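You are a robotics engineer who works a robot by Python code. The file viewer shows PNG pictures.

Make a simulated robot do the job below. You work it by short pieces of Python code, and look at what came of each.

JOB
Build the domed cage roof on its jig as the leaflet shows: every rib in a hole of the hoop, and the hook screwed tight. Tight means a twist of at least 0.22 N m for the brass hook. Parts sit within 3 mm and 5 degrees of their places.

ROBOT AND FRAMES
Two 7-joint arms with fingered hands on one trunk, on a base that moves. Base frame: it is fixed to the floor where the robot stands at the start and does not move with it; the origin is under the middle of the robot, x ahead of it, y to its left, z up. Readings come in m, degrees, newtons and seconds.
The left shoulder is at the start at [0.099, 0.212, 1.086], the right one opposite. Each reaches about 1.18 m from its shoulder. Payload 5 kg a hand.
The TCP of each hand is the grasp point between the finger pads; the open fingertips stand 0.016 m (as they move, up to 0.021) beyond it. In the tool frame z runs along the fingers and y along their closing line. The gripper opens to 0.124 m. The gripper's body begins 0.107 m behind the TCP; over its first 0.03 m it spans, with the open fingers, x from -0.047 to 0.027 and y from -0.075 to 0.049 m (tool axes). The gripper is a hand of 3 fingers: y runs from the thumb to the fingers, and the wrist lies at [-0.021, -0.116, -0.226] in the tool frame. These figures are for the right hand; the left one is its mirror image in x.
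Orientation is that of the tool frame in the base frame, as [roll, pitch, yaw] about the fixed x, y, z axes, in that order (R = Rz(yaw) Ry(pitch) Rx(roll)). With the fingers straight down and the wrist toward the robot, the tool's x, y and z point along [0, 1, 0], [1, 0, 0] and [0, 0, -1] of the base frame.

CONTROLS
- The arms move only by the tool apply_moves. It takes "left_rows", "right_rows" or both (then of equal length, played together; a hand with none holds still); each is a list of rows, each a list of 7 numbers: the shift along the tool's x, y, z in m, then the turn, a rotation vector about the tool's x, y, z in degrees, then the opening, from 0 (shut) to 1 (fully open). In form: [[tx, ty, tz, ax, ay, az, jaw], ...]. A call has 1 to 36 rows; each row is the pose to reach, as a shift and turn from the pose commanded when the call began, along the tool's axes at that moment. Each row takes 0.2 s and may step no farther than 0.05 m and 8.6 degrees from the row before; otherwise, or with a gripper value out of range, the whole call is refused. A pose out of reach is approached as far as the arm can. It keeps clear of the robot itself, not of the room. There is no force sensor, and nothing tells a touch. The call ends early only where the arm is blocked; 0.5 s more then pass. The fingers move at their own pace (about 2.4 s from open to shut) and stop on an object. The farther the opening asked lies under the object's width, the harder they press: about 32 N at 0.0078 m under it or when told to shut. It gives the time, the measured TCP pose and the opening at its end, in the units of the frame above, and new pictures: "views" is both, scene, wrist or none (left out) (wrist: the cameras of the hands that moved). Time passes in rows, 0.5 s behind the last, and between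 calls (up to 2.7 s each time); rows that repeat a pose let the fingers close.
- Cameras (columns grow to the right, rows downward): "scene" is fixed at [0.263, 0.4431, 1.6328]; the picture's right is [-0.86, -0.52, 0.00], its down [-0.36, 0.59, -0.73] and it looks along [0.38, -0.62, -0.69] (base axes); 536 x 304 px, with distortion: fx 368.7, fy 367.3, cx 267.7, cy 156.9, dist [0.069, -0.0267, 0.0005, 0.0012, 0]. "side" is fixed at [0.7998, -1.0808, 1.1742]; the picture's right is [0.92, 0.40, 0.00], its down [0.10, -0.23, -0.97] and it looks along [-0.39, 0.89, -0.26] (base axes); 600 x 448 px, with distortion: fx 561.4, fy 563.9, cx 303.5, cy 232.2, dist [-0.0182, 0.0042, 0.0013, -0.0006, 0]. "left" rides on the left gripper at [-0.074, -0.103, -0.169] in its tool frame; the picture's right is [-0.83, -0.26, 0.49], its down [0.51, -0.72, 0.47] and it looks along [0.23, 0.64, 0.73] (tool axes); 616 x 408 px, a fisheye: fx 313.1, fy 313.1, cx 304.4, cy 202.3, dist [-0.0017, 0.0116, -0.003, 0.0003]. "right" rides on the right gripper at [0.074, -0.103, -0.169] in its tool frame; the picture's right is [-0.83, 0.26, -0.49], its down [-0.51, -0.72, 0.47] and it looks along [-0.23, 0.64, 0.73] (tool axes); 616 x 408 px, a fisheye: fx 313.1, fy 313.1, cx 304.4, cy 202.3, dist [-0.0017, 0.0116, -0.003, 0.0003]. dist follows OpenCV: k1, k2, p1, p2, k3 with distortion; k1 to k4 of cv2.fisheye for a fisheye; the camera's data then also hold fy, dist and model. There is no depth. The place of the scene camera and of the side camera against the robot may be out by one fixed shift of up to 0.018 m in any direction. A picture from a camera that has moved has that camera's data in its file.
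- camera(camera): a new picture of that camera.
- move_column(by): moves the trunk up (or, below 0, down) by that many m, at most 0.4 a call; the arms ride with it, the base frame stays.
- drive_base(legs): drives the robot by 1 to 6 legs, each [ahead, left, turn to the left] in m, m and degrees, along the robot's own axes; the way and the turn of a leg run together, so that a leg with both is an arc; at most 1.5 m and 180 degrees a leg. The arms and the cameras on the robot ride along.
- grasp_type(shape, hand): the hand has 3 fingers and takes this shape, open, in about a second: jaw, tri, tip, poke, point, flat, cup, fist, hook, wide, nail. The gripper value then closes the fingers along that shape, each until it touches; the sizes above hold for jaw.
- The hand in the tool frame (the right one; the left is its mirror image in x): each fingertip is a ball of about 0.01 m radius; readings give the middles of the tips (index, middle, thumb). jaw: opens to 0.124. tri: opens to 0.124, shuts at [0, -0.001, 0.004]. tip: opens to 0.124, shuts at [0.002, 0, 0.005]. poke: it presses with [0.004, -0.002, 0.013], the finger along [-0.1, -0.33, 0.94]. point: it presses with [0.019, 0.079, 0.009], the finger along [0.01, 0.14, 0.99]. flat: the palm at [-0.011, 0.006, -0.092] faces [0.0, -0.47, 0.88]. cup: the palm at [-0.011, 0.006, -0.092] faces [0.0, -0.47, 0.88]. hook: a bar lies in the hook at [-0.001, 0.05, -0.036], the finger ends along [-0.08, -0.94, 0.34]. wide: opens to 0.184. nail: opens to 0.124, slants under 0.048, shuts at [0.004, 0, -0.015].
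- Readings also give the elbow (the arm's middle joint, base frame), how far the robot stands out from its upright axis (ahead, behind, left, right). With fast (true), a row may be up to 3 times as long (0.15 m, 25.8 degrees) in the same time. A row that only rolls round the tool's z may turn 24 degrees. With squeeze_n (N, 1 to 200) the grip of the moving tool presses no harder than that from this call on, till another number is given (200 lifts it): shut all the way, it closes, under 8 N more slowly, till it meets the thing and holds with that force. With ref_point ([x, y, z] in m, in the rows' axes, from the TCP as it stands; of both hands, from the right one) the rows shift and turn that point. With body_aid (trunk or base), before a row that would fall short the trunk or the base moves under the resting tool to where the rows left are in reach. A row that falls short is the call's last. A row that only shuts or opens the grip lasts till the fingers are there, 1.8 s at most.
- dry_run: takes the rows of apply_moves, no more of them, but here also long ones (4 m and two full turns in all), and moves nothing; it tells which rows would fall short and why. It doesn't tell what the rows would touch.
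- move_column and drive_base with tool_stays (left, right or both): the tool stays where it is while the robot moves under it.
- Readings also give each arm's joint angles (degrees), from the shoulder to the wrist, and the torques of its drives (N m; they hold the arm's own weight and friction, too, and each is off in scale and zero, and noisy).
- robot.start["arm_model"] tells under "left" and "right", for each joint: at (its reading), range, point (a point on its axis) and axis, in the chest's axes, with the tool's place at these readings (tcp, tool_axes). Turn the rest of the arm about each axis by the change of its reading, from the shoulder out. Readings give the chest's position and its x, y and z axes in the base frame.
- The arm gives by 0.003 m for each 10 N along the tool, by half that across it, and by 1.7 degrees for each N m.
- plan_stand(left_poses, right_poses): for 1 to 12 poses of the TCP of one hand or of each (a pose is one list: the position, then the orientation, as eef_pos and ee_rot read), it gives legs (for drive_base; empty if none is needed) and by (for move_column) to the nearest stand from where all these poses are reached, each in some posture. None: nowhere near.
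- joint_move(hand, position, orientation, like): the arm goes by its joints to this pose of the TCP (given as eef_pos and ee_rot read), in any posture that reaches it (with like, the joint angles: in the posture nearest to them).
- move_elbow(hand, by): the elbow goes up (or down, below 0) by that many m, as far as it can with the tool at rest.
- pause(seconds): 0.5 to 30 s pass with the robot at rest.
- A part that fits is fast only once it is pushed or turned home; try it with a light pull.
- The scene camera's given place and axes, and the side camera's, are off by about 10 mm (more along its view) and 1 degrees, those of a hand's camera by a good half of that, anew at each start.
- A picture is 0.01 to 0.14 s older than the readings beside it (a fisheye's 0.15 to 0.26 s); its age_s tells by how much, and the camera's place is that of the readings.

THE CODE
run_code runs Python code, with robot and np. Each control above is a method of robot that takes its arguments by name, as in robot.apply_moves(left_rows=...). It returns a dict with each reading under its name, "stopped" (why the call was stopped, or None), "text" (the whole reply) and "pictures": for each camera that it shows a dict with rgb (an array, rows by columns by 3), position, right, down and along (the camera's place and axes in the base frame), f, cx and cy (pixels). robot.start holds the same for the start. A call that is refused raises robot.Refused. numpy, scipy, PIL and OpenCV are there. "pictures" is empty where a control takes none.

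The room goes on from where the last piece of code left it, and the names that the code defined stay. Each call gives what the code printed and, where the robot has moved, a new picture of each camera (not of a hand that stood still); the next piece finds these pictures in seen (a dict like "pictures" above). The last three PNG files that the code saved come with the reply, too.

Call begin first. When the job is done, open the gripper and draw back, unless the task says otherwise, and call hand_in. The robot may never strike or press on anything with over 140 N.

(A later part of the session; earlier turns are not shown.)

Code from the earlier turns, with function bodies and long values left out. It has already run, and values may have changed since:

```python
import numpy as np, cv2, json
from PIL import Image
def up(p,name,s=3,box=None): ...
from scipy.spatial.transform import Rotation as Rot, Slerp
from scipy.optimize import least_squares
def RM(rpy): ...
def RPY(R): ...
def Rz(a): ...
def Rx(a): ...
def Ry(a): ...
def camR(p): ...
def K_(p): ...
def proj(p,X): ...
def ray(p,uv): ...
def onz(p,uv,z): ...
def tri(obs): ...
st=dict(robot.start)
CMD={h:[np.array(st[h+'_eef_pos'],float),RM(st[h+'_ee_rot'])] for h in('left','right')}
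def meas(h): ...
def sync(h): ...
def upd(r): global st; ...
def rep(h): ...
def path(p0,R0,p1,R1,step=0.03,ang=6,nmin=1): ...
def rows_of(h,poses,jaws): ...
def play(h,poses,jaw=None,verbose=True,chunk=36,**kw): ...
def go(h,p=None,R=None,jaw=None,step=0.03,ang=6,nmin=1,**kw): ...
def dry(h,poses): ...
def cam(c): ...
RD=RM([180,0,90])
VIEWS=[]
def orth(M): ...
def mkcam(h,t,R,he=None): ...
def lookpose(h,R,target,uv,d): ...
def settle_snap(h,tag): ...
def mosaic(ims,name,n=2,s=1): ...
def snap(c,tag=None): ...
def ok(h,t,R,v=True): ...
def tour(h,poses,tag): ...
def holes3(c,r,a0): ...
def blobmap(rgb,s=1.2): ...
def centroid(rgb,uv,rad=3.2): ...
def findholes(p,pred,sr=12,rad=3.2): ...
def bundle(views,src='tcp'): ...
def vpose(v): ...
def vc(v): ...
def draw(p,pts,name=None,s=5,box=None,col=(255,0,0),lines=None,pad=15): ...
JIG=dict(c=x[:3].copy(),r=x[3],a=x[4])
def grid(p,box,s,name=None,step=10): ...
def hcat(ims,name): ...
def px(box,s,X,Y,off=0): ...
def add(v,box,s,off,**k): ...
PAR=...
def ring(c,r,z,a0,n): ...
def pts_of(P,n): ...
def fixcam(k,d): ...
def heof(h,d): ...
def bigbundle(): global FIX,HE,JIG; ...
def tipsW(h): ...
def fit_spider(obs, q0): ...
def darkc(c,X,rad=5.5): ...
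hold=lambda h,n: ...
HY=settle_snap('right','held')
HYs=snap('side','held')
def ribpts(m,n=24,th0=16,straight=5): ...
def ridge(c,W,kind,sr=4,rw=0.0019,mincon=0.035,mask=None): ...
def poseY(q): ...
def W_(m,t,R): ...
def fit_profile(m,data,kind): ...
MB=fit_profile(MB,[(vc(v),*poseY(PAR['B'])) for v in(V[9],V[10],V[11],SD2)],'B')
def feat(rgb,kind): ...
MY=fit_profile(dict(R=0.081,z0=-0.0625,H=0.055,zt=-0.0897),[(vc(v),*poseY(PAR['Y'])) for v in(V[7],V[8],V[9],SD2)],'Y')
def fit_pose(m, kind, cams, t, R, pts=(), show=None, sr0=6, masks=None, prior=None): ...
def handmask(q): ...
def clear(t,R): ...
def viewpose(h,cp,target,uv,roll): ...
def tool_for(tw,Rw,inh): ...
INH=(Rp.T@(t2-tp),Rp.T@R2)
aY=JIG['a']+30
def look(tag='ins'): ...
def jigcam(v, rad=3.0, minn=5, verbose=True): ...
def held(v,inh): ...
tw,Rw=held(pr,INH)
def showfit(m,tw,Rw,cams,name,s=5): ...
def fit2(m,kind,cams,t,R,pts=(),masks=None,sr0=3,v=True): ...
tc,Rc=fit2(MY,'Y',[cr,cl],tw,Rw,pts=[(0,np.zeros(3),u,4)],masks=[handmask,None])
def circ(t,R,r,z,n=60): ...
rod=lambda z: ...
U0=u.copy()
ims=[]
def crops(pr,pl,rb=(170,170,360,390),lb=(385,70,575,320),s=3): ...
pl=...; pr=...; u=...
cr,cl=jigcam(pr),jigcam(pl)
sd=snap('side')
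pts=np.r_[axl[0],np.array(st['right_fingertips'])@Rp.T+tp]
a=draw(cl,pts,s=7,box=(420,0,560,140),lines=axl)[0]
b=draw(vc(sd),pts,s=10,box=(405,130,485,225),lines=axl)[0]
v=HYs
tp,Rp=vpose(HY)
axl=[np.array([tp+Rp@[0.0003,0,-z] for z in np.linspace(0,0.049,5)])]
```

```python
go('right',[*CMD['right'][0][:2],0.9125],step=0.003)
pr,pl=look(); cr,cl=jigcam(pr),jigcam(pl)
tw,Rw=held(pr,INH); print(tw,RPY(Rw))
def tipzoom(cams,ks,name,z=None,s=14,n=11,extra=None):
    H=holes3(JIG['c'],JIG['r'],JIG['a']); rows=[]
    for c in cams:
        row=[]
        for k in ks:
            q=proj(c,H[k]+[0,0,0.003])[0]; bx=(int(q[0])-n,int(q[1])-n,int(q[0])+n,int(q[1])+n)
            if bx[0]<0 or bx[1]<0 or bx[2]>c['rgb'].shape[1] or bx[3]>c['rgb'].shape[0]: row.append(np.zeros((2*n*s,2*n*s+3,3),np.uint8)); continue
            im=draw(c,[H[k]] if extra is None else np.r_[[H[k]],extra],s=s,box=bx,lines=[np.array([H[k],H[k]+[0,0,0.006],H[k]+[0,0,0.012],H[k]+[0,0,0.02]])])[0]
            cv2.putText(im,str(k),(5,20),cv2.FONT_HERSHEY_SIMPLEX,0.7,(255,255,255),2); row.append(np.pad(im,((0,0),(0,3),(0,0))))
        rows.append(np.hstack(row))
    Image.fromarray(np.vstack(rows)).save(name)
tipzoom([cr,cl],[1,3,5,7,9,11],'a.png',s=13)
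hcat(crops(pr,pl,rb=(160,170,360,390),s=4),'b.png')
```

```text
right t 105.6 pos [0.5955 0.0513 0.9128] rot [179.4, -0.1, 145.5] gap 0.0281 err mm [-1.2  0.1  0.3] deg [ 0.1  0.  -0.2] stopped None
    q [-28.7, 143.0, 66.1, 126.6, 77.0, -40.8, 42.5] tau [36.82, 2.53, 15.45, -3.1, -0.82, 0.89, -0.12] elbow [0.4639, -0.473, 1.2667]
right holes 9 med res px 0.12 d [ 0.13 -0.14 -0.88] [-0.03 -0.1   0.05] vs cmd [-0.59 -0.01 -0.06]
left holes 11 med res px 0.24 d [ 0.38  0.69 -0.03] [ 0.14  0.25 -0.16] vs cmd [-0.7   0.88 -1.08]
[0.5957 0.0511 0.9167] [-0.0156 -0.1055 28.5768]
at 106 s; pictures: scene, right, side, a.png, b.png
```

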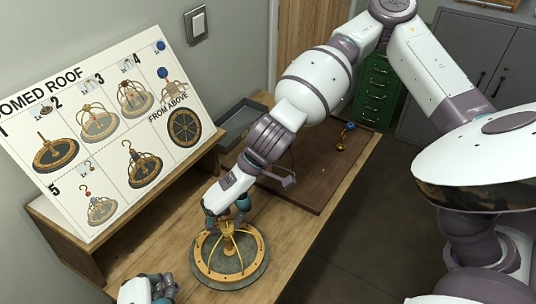

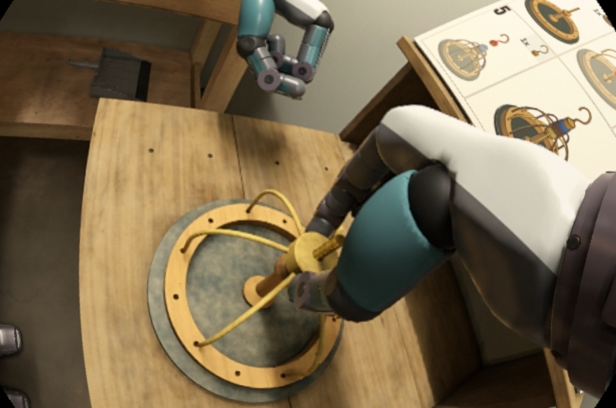

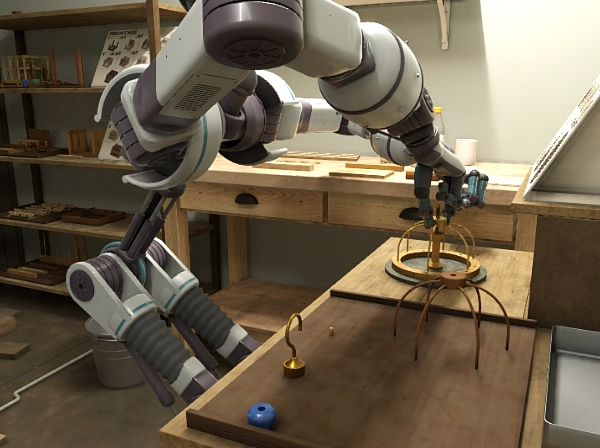

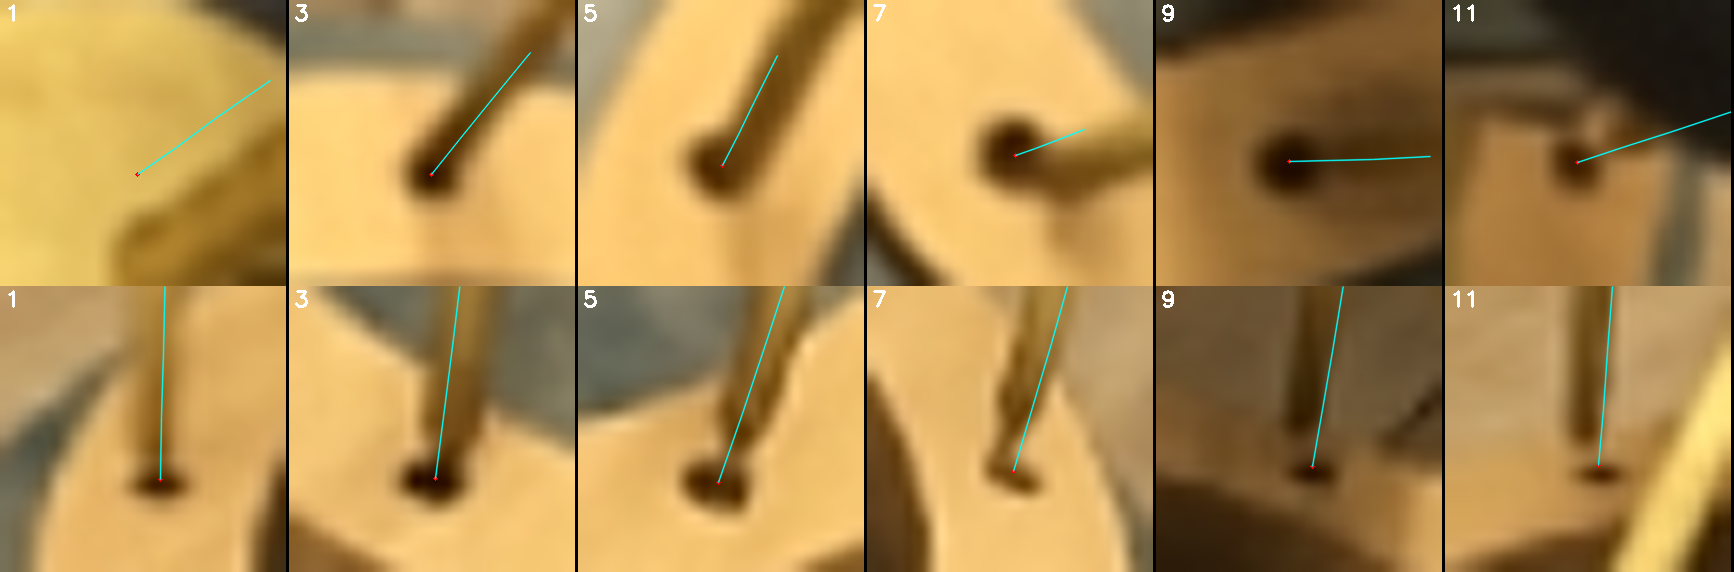

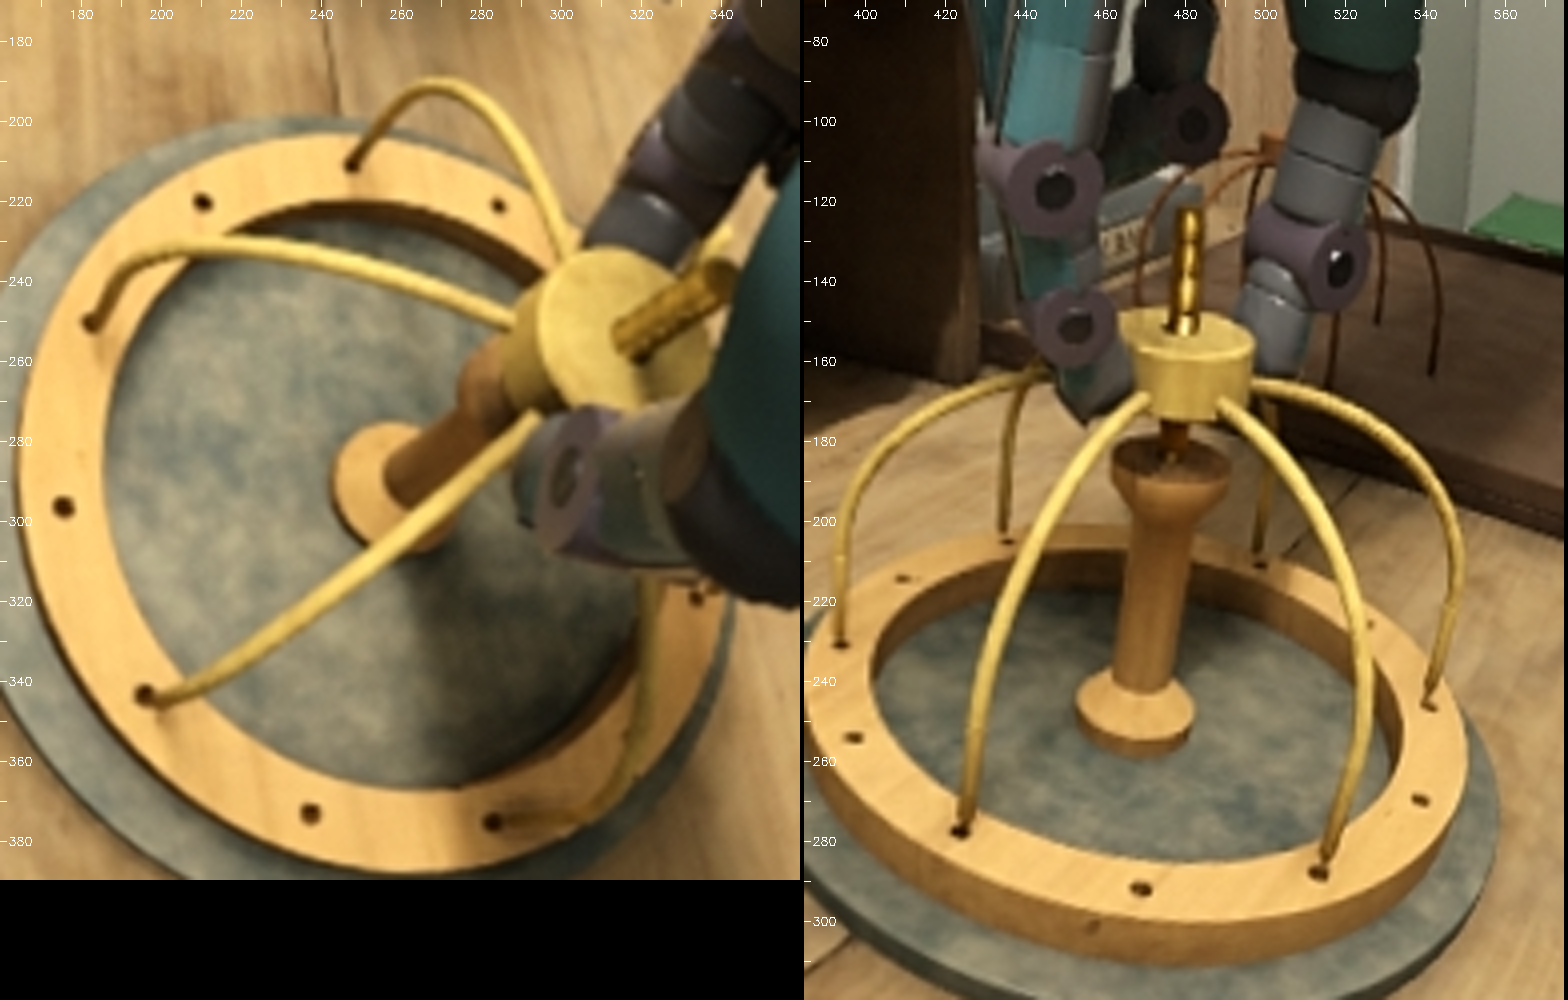

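```python
def solve_tips(meas_,h=0.008):
    # meas_: (cam,k,offset px along the normal that points to the right/down of the upright line)
    H=holes3(JIG['c'],JIG['r'],JIG['a']); A=[];b=[]
    for c,k,o in meas_:
        X=H[k]+[0,0,h]; t=proj(c,X+[0,0,0.001])[0]-proj(c,X)[0]; t/=np.linalg.norm(t); n=np.array([-t[1],t[0]])
        r=H[k]-JIG['c']; 
        A.append([n@(proj(c,X+d)[0]-proj(c,X)[0]) for d in(np.array([.001,0,0]),np.array([0,.001,0]),np.radians(1)*np.array([-r[1],r[0],0]))]); b.append(o)
    A=np.array(A);b=np.array(b); x=np.linalg.lstsq(A,b,rcond=None)[0]; print('tips off dx,dy mm, turn deg',x.round(2),'res',(A@x-b).round(1)); return x
x_=solve_tips([(cr,3,-0.3),(cr,5,1.5),(cr,7,2.3),(cr,9,0),(cr,11,-0.7),(cl,1,-0.8),(cl,3,1.0),(cl,5,0.5),(cl,7,-1.0),(cl,9,-1.7),(cl,11,-1.45)])
fit2(MY,'Y',[cr,cl],tw,Rw,masks=[handmask,None])
```

```text
tips off dx,dy mm, turn deg [ 0.81 -0.43  1.05] res [ 0.1 -0.4  0.2 -0.1 -0.1  0.2 -0.1 -0.2 -0.2  0.1  0. ]
fit: off axis mm [0.93 0.26] z 0.9157 rpy [ 0.14  0.07 29.66] n [48, 87] rms 0.41
at 106 s; pictures: none, as the robot has not moved
```

```python
def adjust(dx,dy,dth,dz=0,h='right',n=3,**kw):
    p,R=CMD[h]; c=np.r_[JIG['c'][:2],p[2]]
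    return go(h,c+Rz(dth)@(p-c)+np.array([dx,dy,dz])/1000,Rz(dth)@R,nmin=n,**kw)
adjust(-0.7,0.3,-1.05,-0.5)
pr,pl=look(); cr,cl=jigcam(pr),jigcam(pl)
tw,Rw=held(pr,INH)
fit2(MY,'Y',[cr,cl],tw,Rz(1)@Rw,masks=[handmask,None])
tipzoom([cr,cl],[1,3,5,7,9,11],'a.png',s=13)
```

```text
right t 106.9 pos [0.5963 0.0512 0.9112] rot [179.4, -0.1, 144.9] gap 0.0286 err mm [ 0.3 -0.2 -0.8] deg [0.1 0.  0.3] stopped None
    q [-28.8, 143.0, 66.1, 126.8, 76.1, -41.1, 44.0] tau [38.5, 2.7, 15.78, -3.4, -0.53, 0.66, -0.12] elbow [0.4612, -0.4706, 1.2656]
right holes 9 med res px 0.11 d [-0.47 -0.14 -0.2 ] [-0.02 -0.05 -0.07] vs cmd [ 0.28 -0.37 -0.93]
left holes 11 med res px 0.13 d [-0.21  0.89  0.17] [ 0.03 -0.01  0.03] vs cmd [-1.29  1.07 -0.88]
fit: off axis mm [0.69 0.41] z 0.915 rpy [-0.06  0.3  28.63] n [49, 86] rms 0.45
at 107 s; pictures: scene, side, a.png
```

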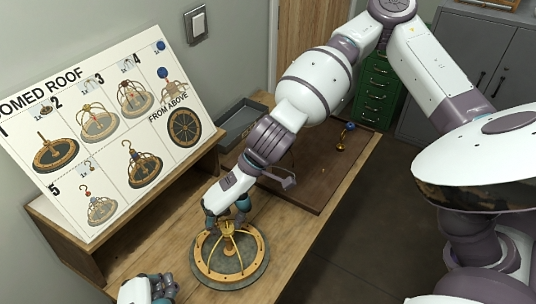

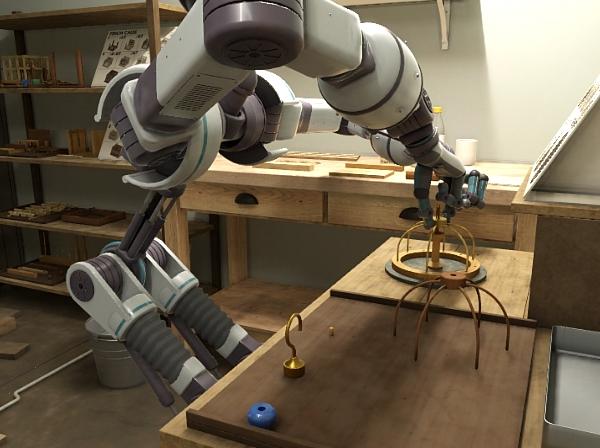

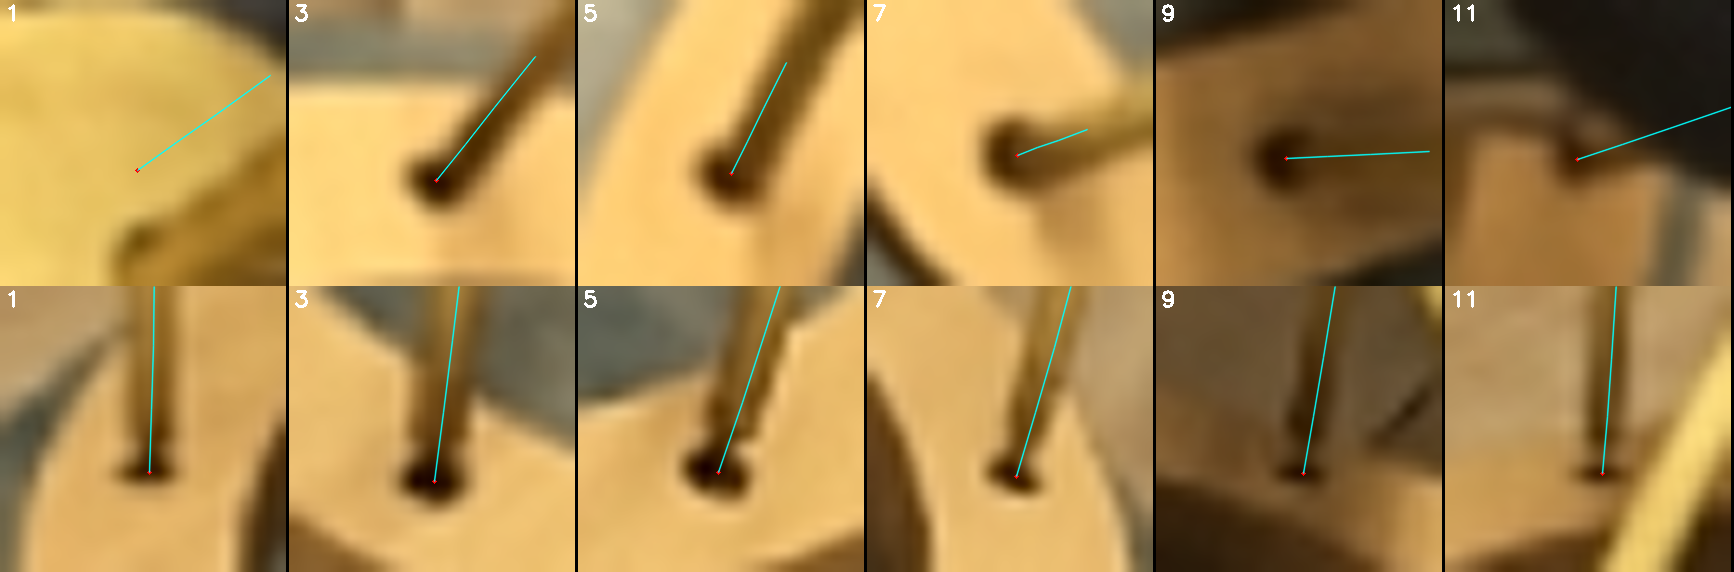

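```python
adjust(-0.2,0.2,0,0,n=1,verbose=False)
go('right',[*CMD['right'][0][:2],0.9055],step=0.0008)
pr,pl=look(); cr,cl=jigcam(pr),jigcam(pl)
tw,Rw=held(pr,INH); print(tw)
fit2(MY,'Y',[cr,cl],tw,Rz(1)@Rw,masks=[handmask,None])
tipzoom([cr,cl],[1,3,5,7,9,11],'a.png',s=13)
hcat(crops(pr,pl,rb=(160,170,360,390),s=4),'b.png')
```

```text
right t 109.9 pos [0.5946 0.0524 0.9054] rot [179.4, -0.1, 144.9] gap 0.028 err mm [-1.2  0.8 -0.1] deg [0.1 0.  0.3] stopped None
    q [-29.3, 143.0, 66.3, 126.9, 75.3, -41.3, 44.3] tau [36.85, 2.07, 15.29, -4.29, -0.51, 0.76, 0.03] elbow [0.4671, -0.474, 1.2593]
right holes 9 med res px 0.16 d [-0.11  0.16 -0.76] [-0.04 -0.12 -0.01] vs cmd [-0.41  0.16 -0.43]
left holes 11 med res px 0.17 d [-0.37  0.8   0.19] [ 0.05 -0.03  0.09] vs cmd [-1.39  0.99 -0.86]
[0.595  0.0517 0.9093]
fit: off axis mm [-0.7  1.4] z 0.9091 rpy [-0.84 -0.31 28.41] n [52, 89] rms 0.52
at 110 s; pictures: scene, right, side, a.png, b.png
```

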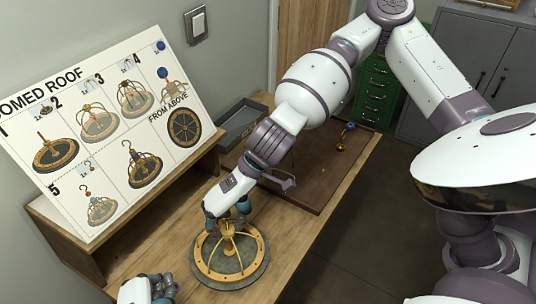

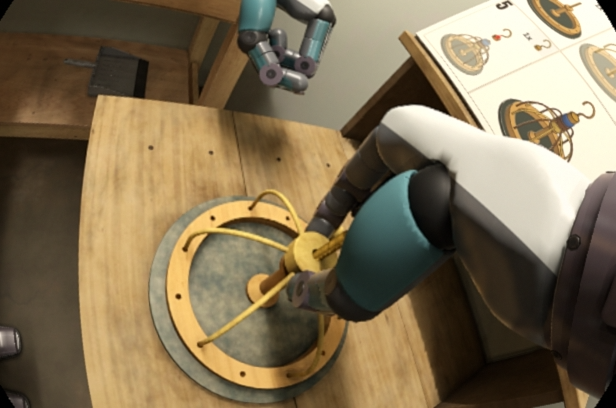

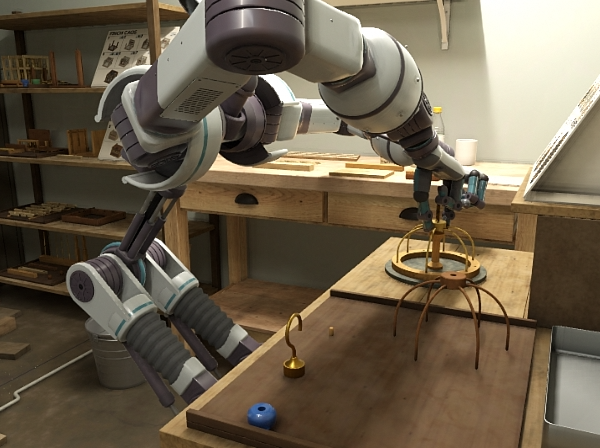

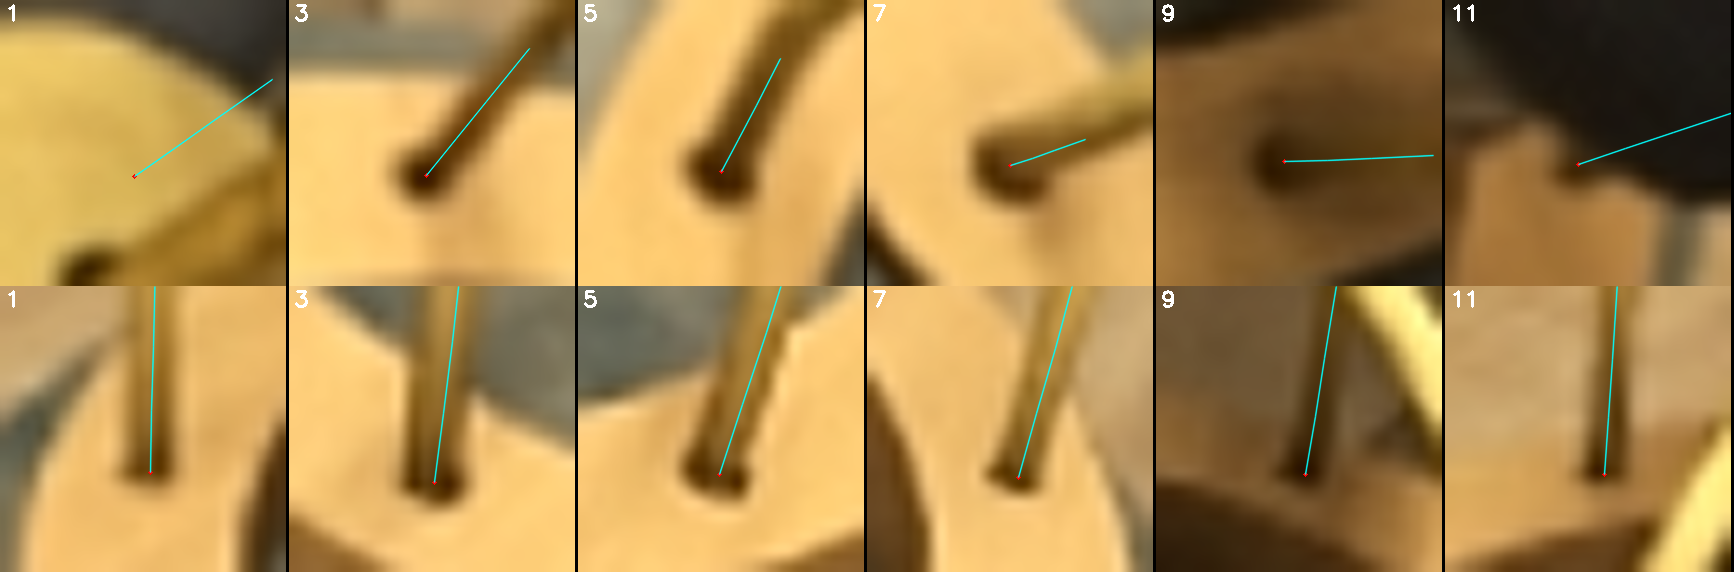

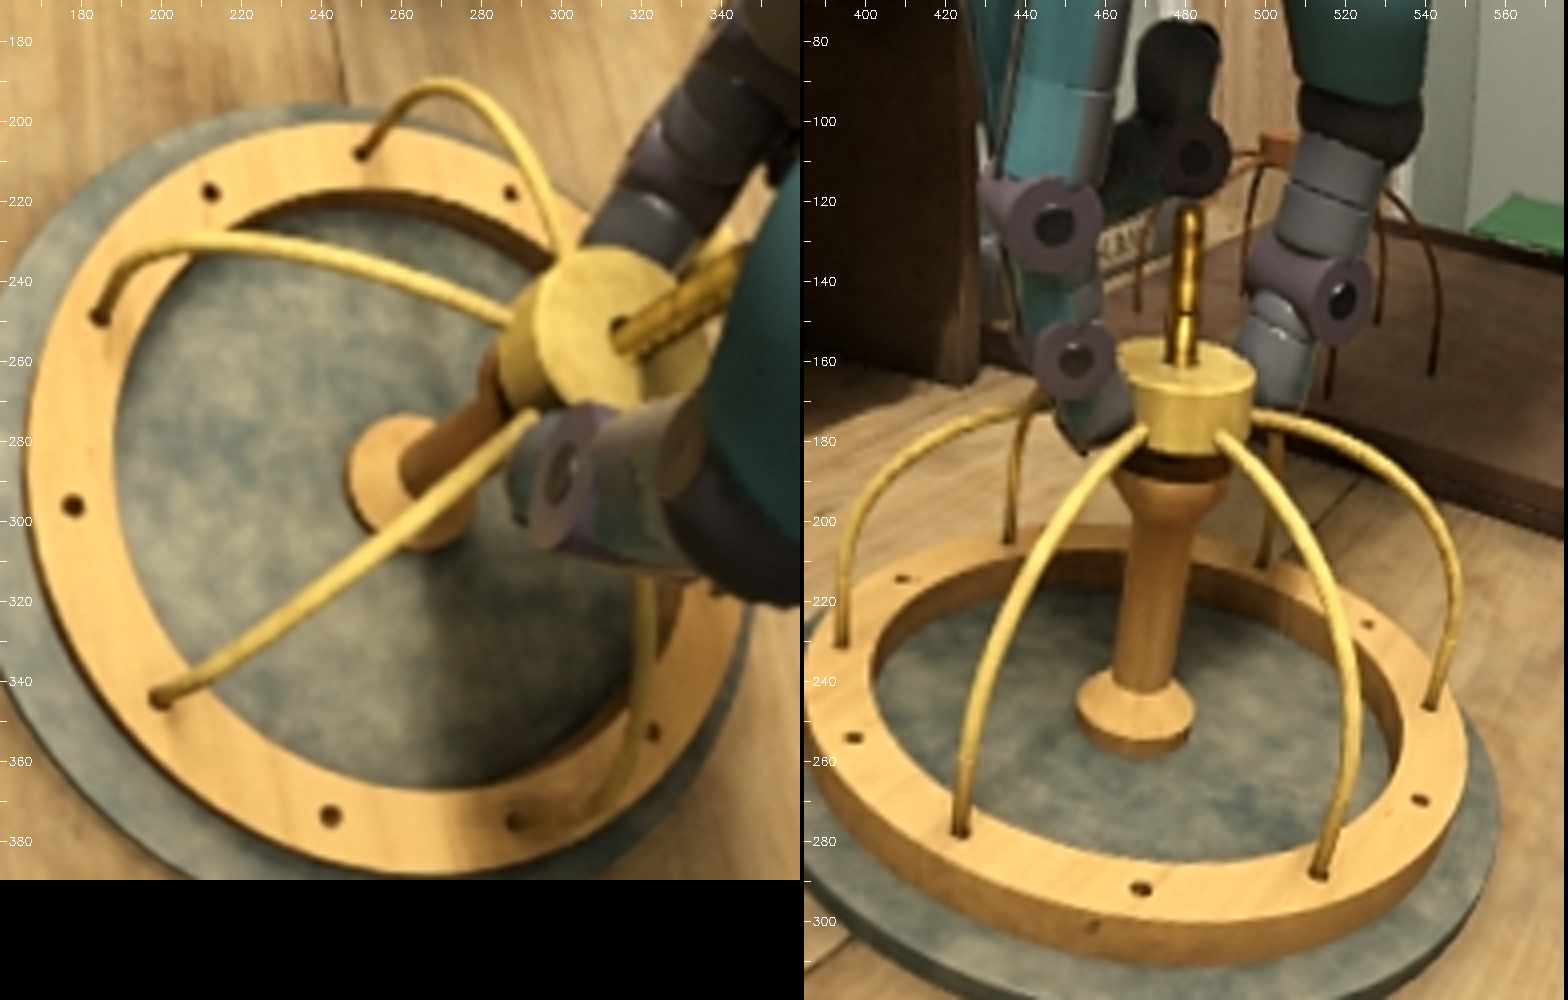

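```python
def on_toolx(c,uv,tp,Rp,x):
    o=Rp.T@(c['position']-tp); d=Rp.T@ray(c,uv)[0]; return o+d*(x-o[0])/d[0]
print(on_toolx(vc(HYs),px((385,220),9,597,508),*vpose(HY),-0.026))
v=[v for v in VIEWS if v['tag']=='pre'][:2]
_,bx=draw(vc(v[1]),np.r_[np.array([[-0.0001,0.0356,0.0052],[-0.0137,-0.0034,-0.0577],[0.0001,-0.037,0.0025]])@v[0]['R'].T+v[0]['tcp'],[[0.6683,-0.5184,0.8994]]],None,s=5,pad=60)
print(bx,on_toolx(vc(v[1]),px(bx,5,537,400),*vpose(v[0]),-0.027))
```

```text
[-0.026  -0.0054 -0.0516]
(317, 194, 497, 405) [-0.027   0.0015 -0.0412]
at 110 s; pictures: none, as the robot has not moved
```

```python
p0,R0=CMD['right']
play('right',[(p0+[0,0,-0.001],R0)]*2,jaw=0.0,squeeze_n=4)
print(st['right_fingertips'])
p0,R0=CMD['right']
ps=[(p0+[0,0,dz],R0) for dz in(0.0001,0.0005,0.002,0.005,0.009,0.014,0.02)]
play('right',ps,jaw=0.36)
print(st['right_fingertips'])
pr,pl=look(); cr,cl=jigcam(pr),jigcam(pl)
tw,Rw=fit2(MY,'Y',[cr,cl],np.r_[JIG['c'][:2],0.902],Rz(aY),masks=[handmask,None],sr0=6)
hcat(crops(pr,pl,rb=(150,170,350,390),s=4),'b.png')
```

```text
right t 111.2 pos [0.5947 0.0508 0.9051] rot [179.4, -0.1, 144.9] gap 0.0303 err mm [-1.1 -0.8  0.6] deg [0.1 0.  0.3] stopped None
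    q [-29.4, 143.0, 66.2, 126.9, 75.1, -41.2, 44.5] tau [37.1, 0.6, 15.78, -1.6, -0.75, 0.9, -0.09] elbow [0.4676, -0.4754, 1.2582]
[[0.0027, 0.0227, 0.0053], [-0.0126, -0.0031, -0.0711], [0.001, -0.0258, 0.003]]
right t 113.9 pos [0.5962 0.0522 0.9242] rot [179.4, -0.1, 144.8] gap 0.0465 err mm [ 0.4  0.6 -0.3] deg [0.1 0.  0.2] stopped None
    q [-27.4, 142.9, 66.8, 126.7, 78.4, -41.6, 43.0] tau [36.68, 4.14, 15.72, -2.44, -0.24, 0.52, -0.06] elbow [0.4593, -0.4749, 1.2722]
[[0.001, 0.032, 0.0053], [-0.0125, -0.0042, -0.0556], [0.0007, -0.0332, 0.0023]]
right holes 10 med res px 0.21 d [-0.26 -0.04 -1.78] [-0.18  0.07  0.09] vs cmd [-0.36  0.67 -1.51]
left holes 11 med res px 0.13 d [-0.19  0.94  0.23] [0.05 0.01 0.04] vs cmd [-1.27  1.12 -0.82]
fit: off axis mm [-0.66  0.28] z 0.9011 rpy [-0.91 -0.3  28.34] n [57, 81] rms 0.63
at 114 s; pictures: scene, right, side, b.png
```

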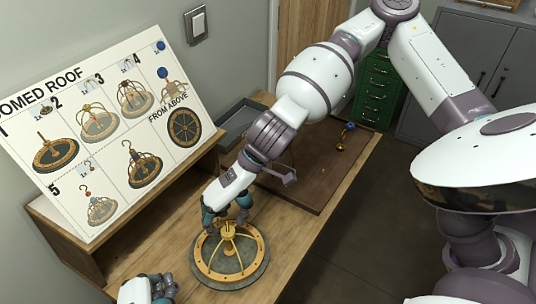

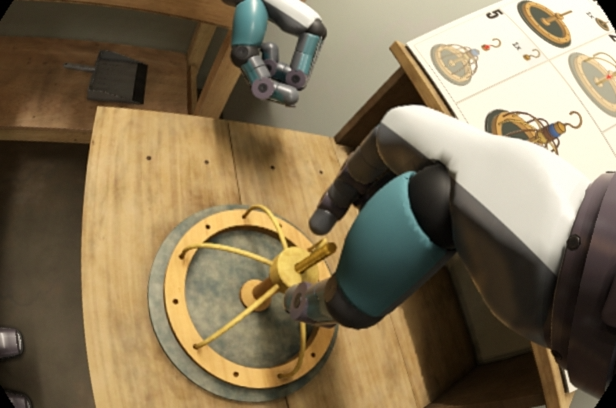

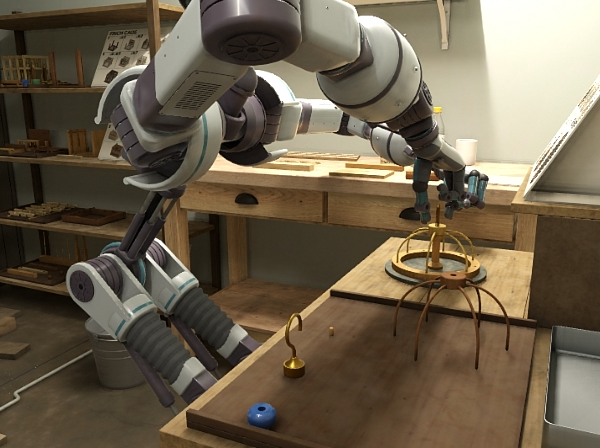

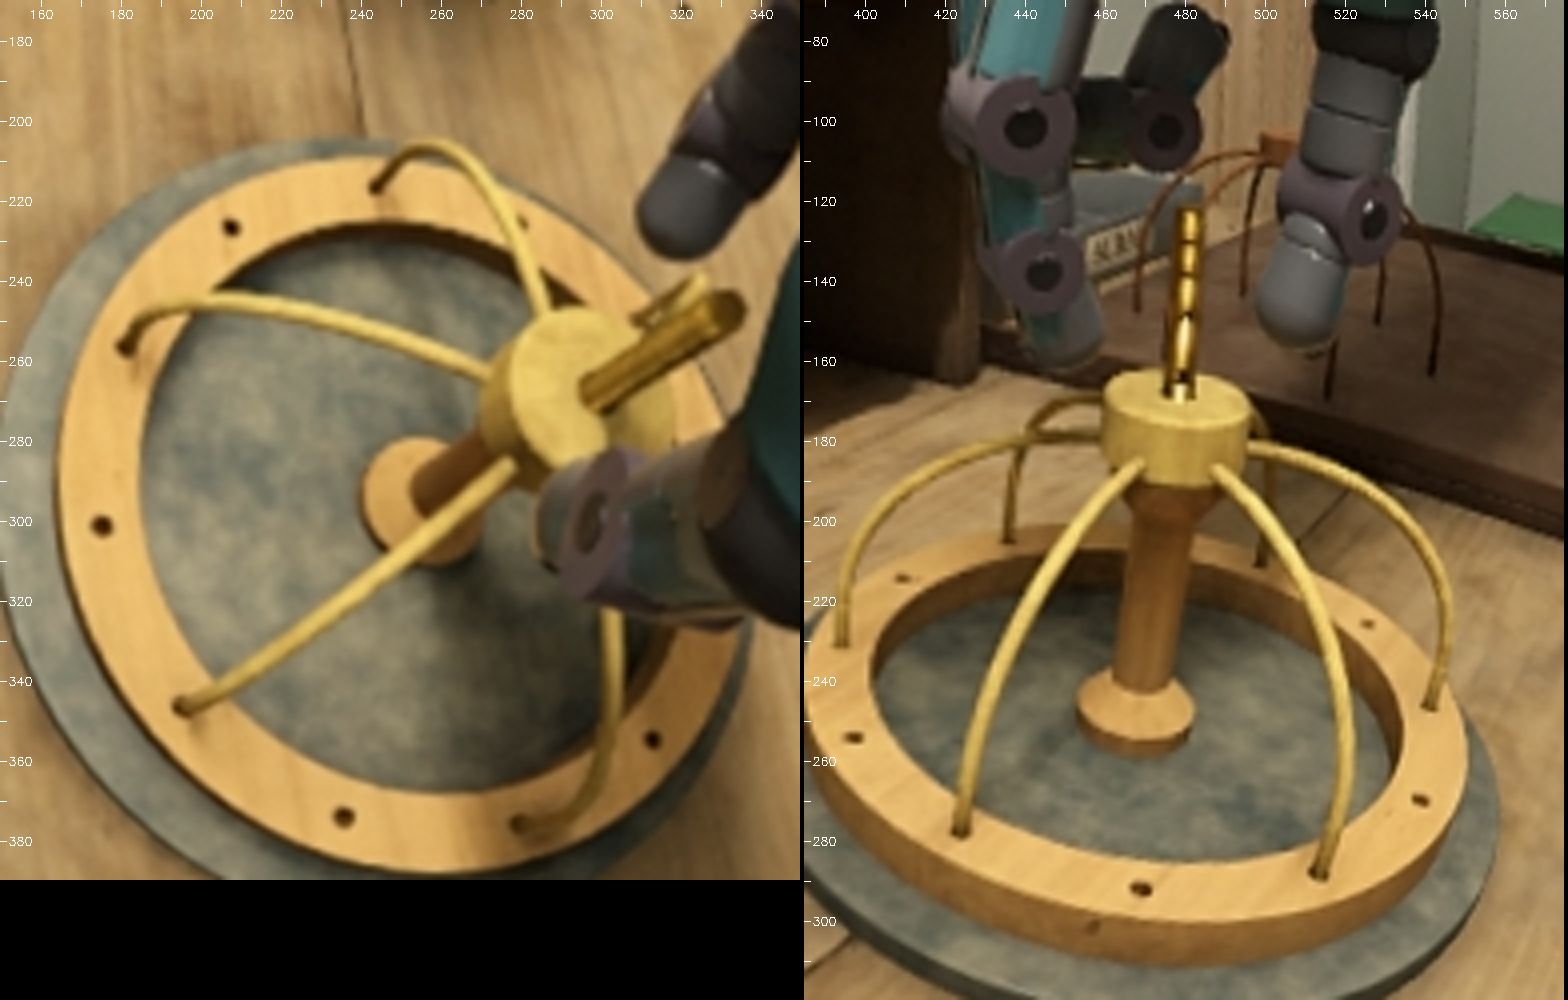

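```python
go('right',[*CMD['right'][0][:2],1.02],step=0.015,verbose=False)
pl=snap('left','yellow_done'); grid(pl,(440,140,520,220),12,'b.png')
B2=PAR['B'].copy()
Rb_=Rz(B2[5]+30)@RD
go('right',[0.61,-0.25,1.02],Rb_,jaw=0.42,step=0.025,verbose=False,squeeze_n=6)
go('right',B2[:3]+[0,0,0.06],Rb_,step=0.02)
def measure_B():
    p=settle_snap('right','preB'); s=snap('side','preB'); c=vc(p)
    u,q=darkc(c,B2[:3]); print('bore',u,q,None if u is None else onz(c,u,B2[2])-B2[:3])
    return p,s,u,q
p,s,u,q=measure_B()
fit_pose(MB,'B',[vc(p),vc(s)],*poseY(B2),pts=[(0,np.zeros(3),u,4)],masks=[handmask,None],show='a.png',sr0=3)
```

```text
right t 120.9 pos [ 0.6839 -0.2996  0.9749] rot [-179.8, -0.3, 125.7] gap 0.0521 err mm [-0.2 -0.9 -0.2] deg [ 0.1  0.3 -0. ] stopped None
    q [-18.5, 108.4, 61.3, 116.5, 97.7, -53.9, 7.9] tau [28.93, 15.71, 16.78, -2.09, 0.02, 1.04, 0.06] elbow [0.2529, -0.6562, 1.1919]
bore [276.4264 278.556 ] [276.3434 278.1257] [[-0.0001 -0.0004  0.    ]]
pose [ 0.684  -0.2992  0.9154] [-0.25  0.14  5.65] n [97, 152] rms 0.67 off [0.2 0.4] sd [0.31 0.11 0.41] [0.11 0.19 0.06]
at 121 s; pictures: scene, right, side, b.png, a.png
```

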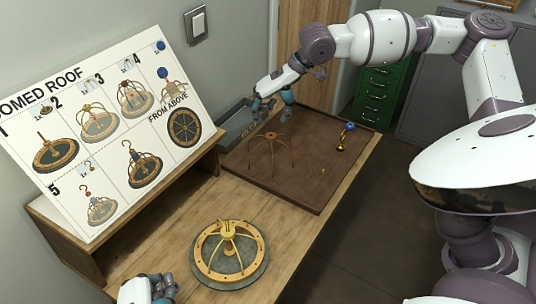

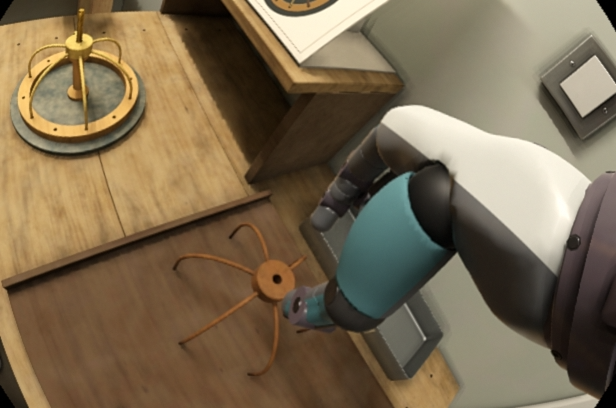

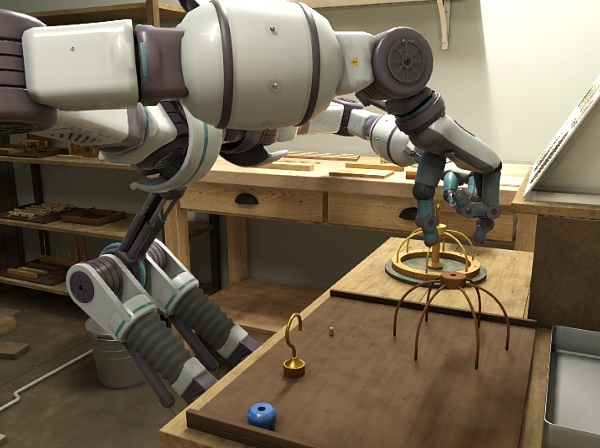

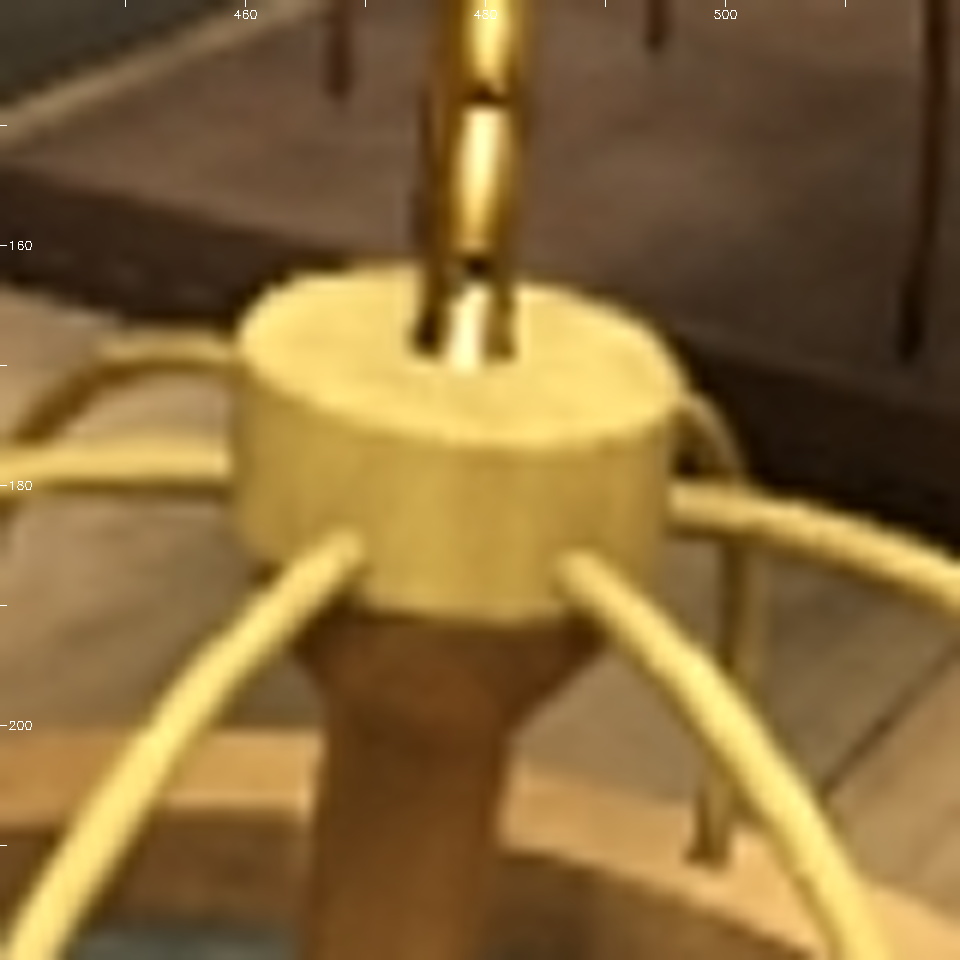

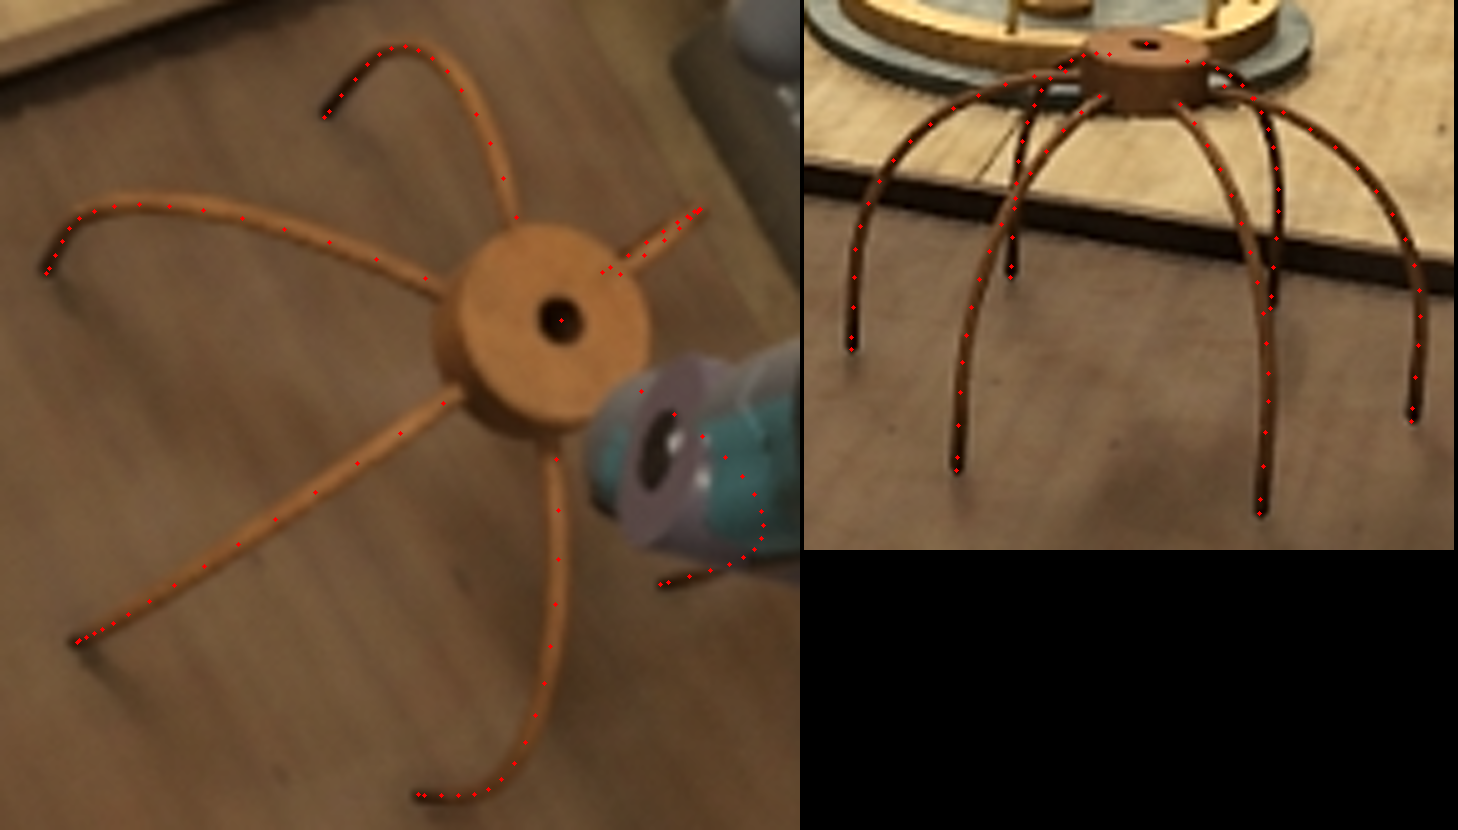

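```python
B2[:2]=[0.684,-0.299]
tg=B2[:3]+[0,0,-0.003]-Rb_@np.array([0.0,-0.0006,0])
good=True
for dz in(0.035,0.018,0.008,0.0):
    go('right',tg+[0,0,dz],step=0.005,verbose=False)
    p,s,u,q=measure_B()
    if u is None or np.linalg.norm(u-q)>2.5: good=False; break
if good:
    PRE_B=p
    play('right',hold('right',3),jaw=[0.36,0.32,0.30],squeeze_n=6,verbose=False)
    play('right',hold('right',3),jaw=0.0,squeeze_n=6,verbose=False)
    play('right',hold('right',3),jaw=0.0,squeeze_n=18); print(st['right_fingertips'])
    go('right',CMD['right'][0]+[0,0,0.02],step=0.005)
    HB=settle_snap('right','held'); HBs=snap('side','held')
    c0=vc(PRE_B); u0,_=darkc(c0,B2[:3]); tb0,Rb0=fit_pose(MB,'B',[c0,vc(s)],*poseY(B2),pts=[(0,np.zeros(3),u0,4)],masks=[handmask,None],sr0=3)
    c=vc(HB); t0=B2[:3]+[0,0,0.02]; u,_=darkc(c,t0)
    t2,R2=fit_pose(MB,'B',[c,vc(HBs)],t0,Rz(B2[5]+2),pts=[(0,np.zeros(3),u,4)],masks=[handmask,None],show='a.png')
```

```text
bore [291.3182 269.9409] [291.5308 269.7657] [[-0.0003 -0.      0.    ]]
bore [303.0615 262.8004] [302.9106 264.0004] [[0.0007 0.0007 0.    ]]
bore [309.7731 258.5058] [310.0445 259.6195] [[0.0003 0.0008 0.    ]]
bore [315.5586 254.7508] [316.4114 256.1878] [[0.     0.0012 0.    ]]
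right t 131.9 pos [ 0.6848 -0.2977  0.9112] rot [-179.9, -0.2, 125.7] gap 0.0315 err mm [ 0.3  0.9 -0.9] deg [ 0.1  0.2 -0. ] stopped None
    q [-23.1, 108.0, 58.7, 117.9, 92.1, -48.1, 9.5] tau [27.89, 13.86, 18.45, -1.11, -0.09, 0.98, -0.03] elbow [0.2604, -0.6577, 1.1784]
[[0.0013, 0.0256, 0.005], [-0.0127, -0.0028, -0.0714], [0.0, -0.0249, 0.0031]]
right t 133.1 pos [ 0.6839 -0.2986  0.9317] rot [-179.9, -0.1, 125.8] gap 0.0315 err mm [-0.6  0.  -0.4] deg [0.  0.1 0.1] stopped None
    q [-21.3, 108.1, 59.3, 117.6, 93.9, -49.9, 9.0] tau [28.94, 15.83, 16.96, -2.05, 0.09, 0.84, -0.28] elbow [0.2575, -0.656, 1.178]
pose [ 0.6835 -0.2981  0.9162] [-0.33  0.1   5.67] n [103, 138] rms 0.71 off [0.3 1. ] sd [0.3 0.1 0.3] [0.1  0.18 0.06]
pose [ 0.6841 -0.2985  0.9356] [-0.49  0.6   4.31] n [104, 140] rms 0.71 off [0.7 0.4] sd [0.31 0.1  0.31] [0.1  0.19 0.06]
at 134 s; pictures: scene, right, side, a.png
```

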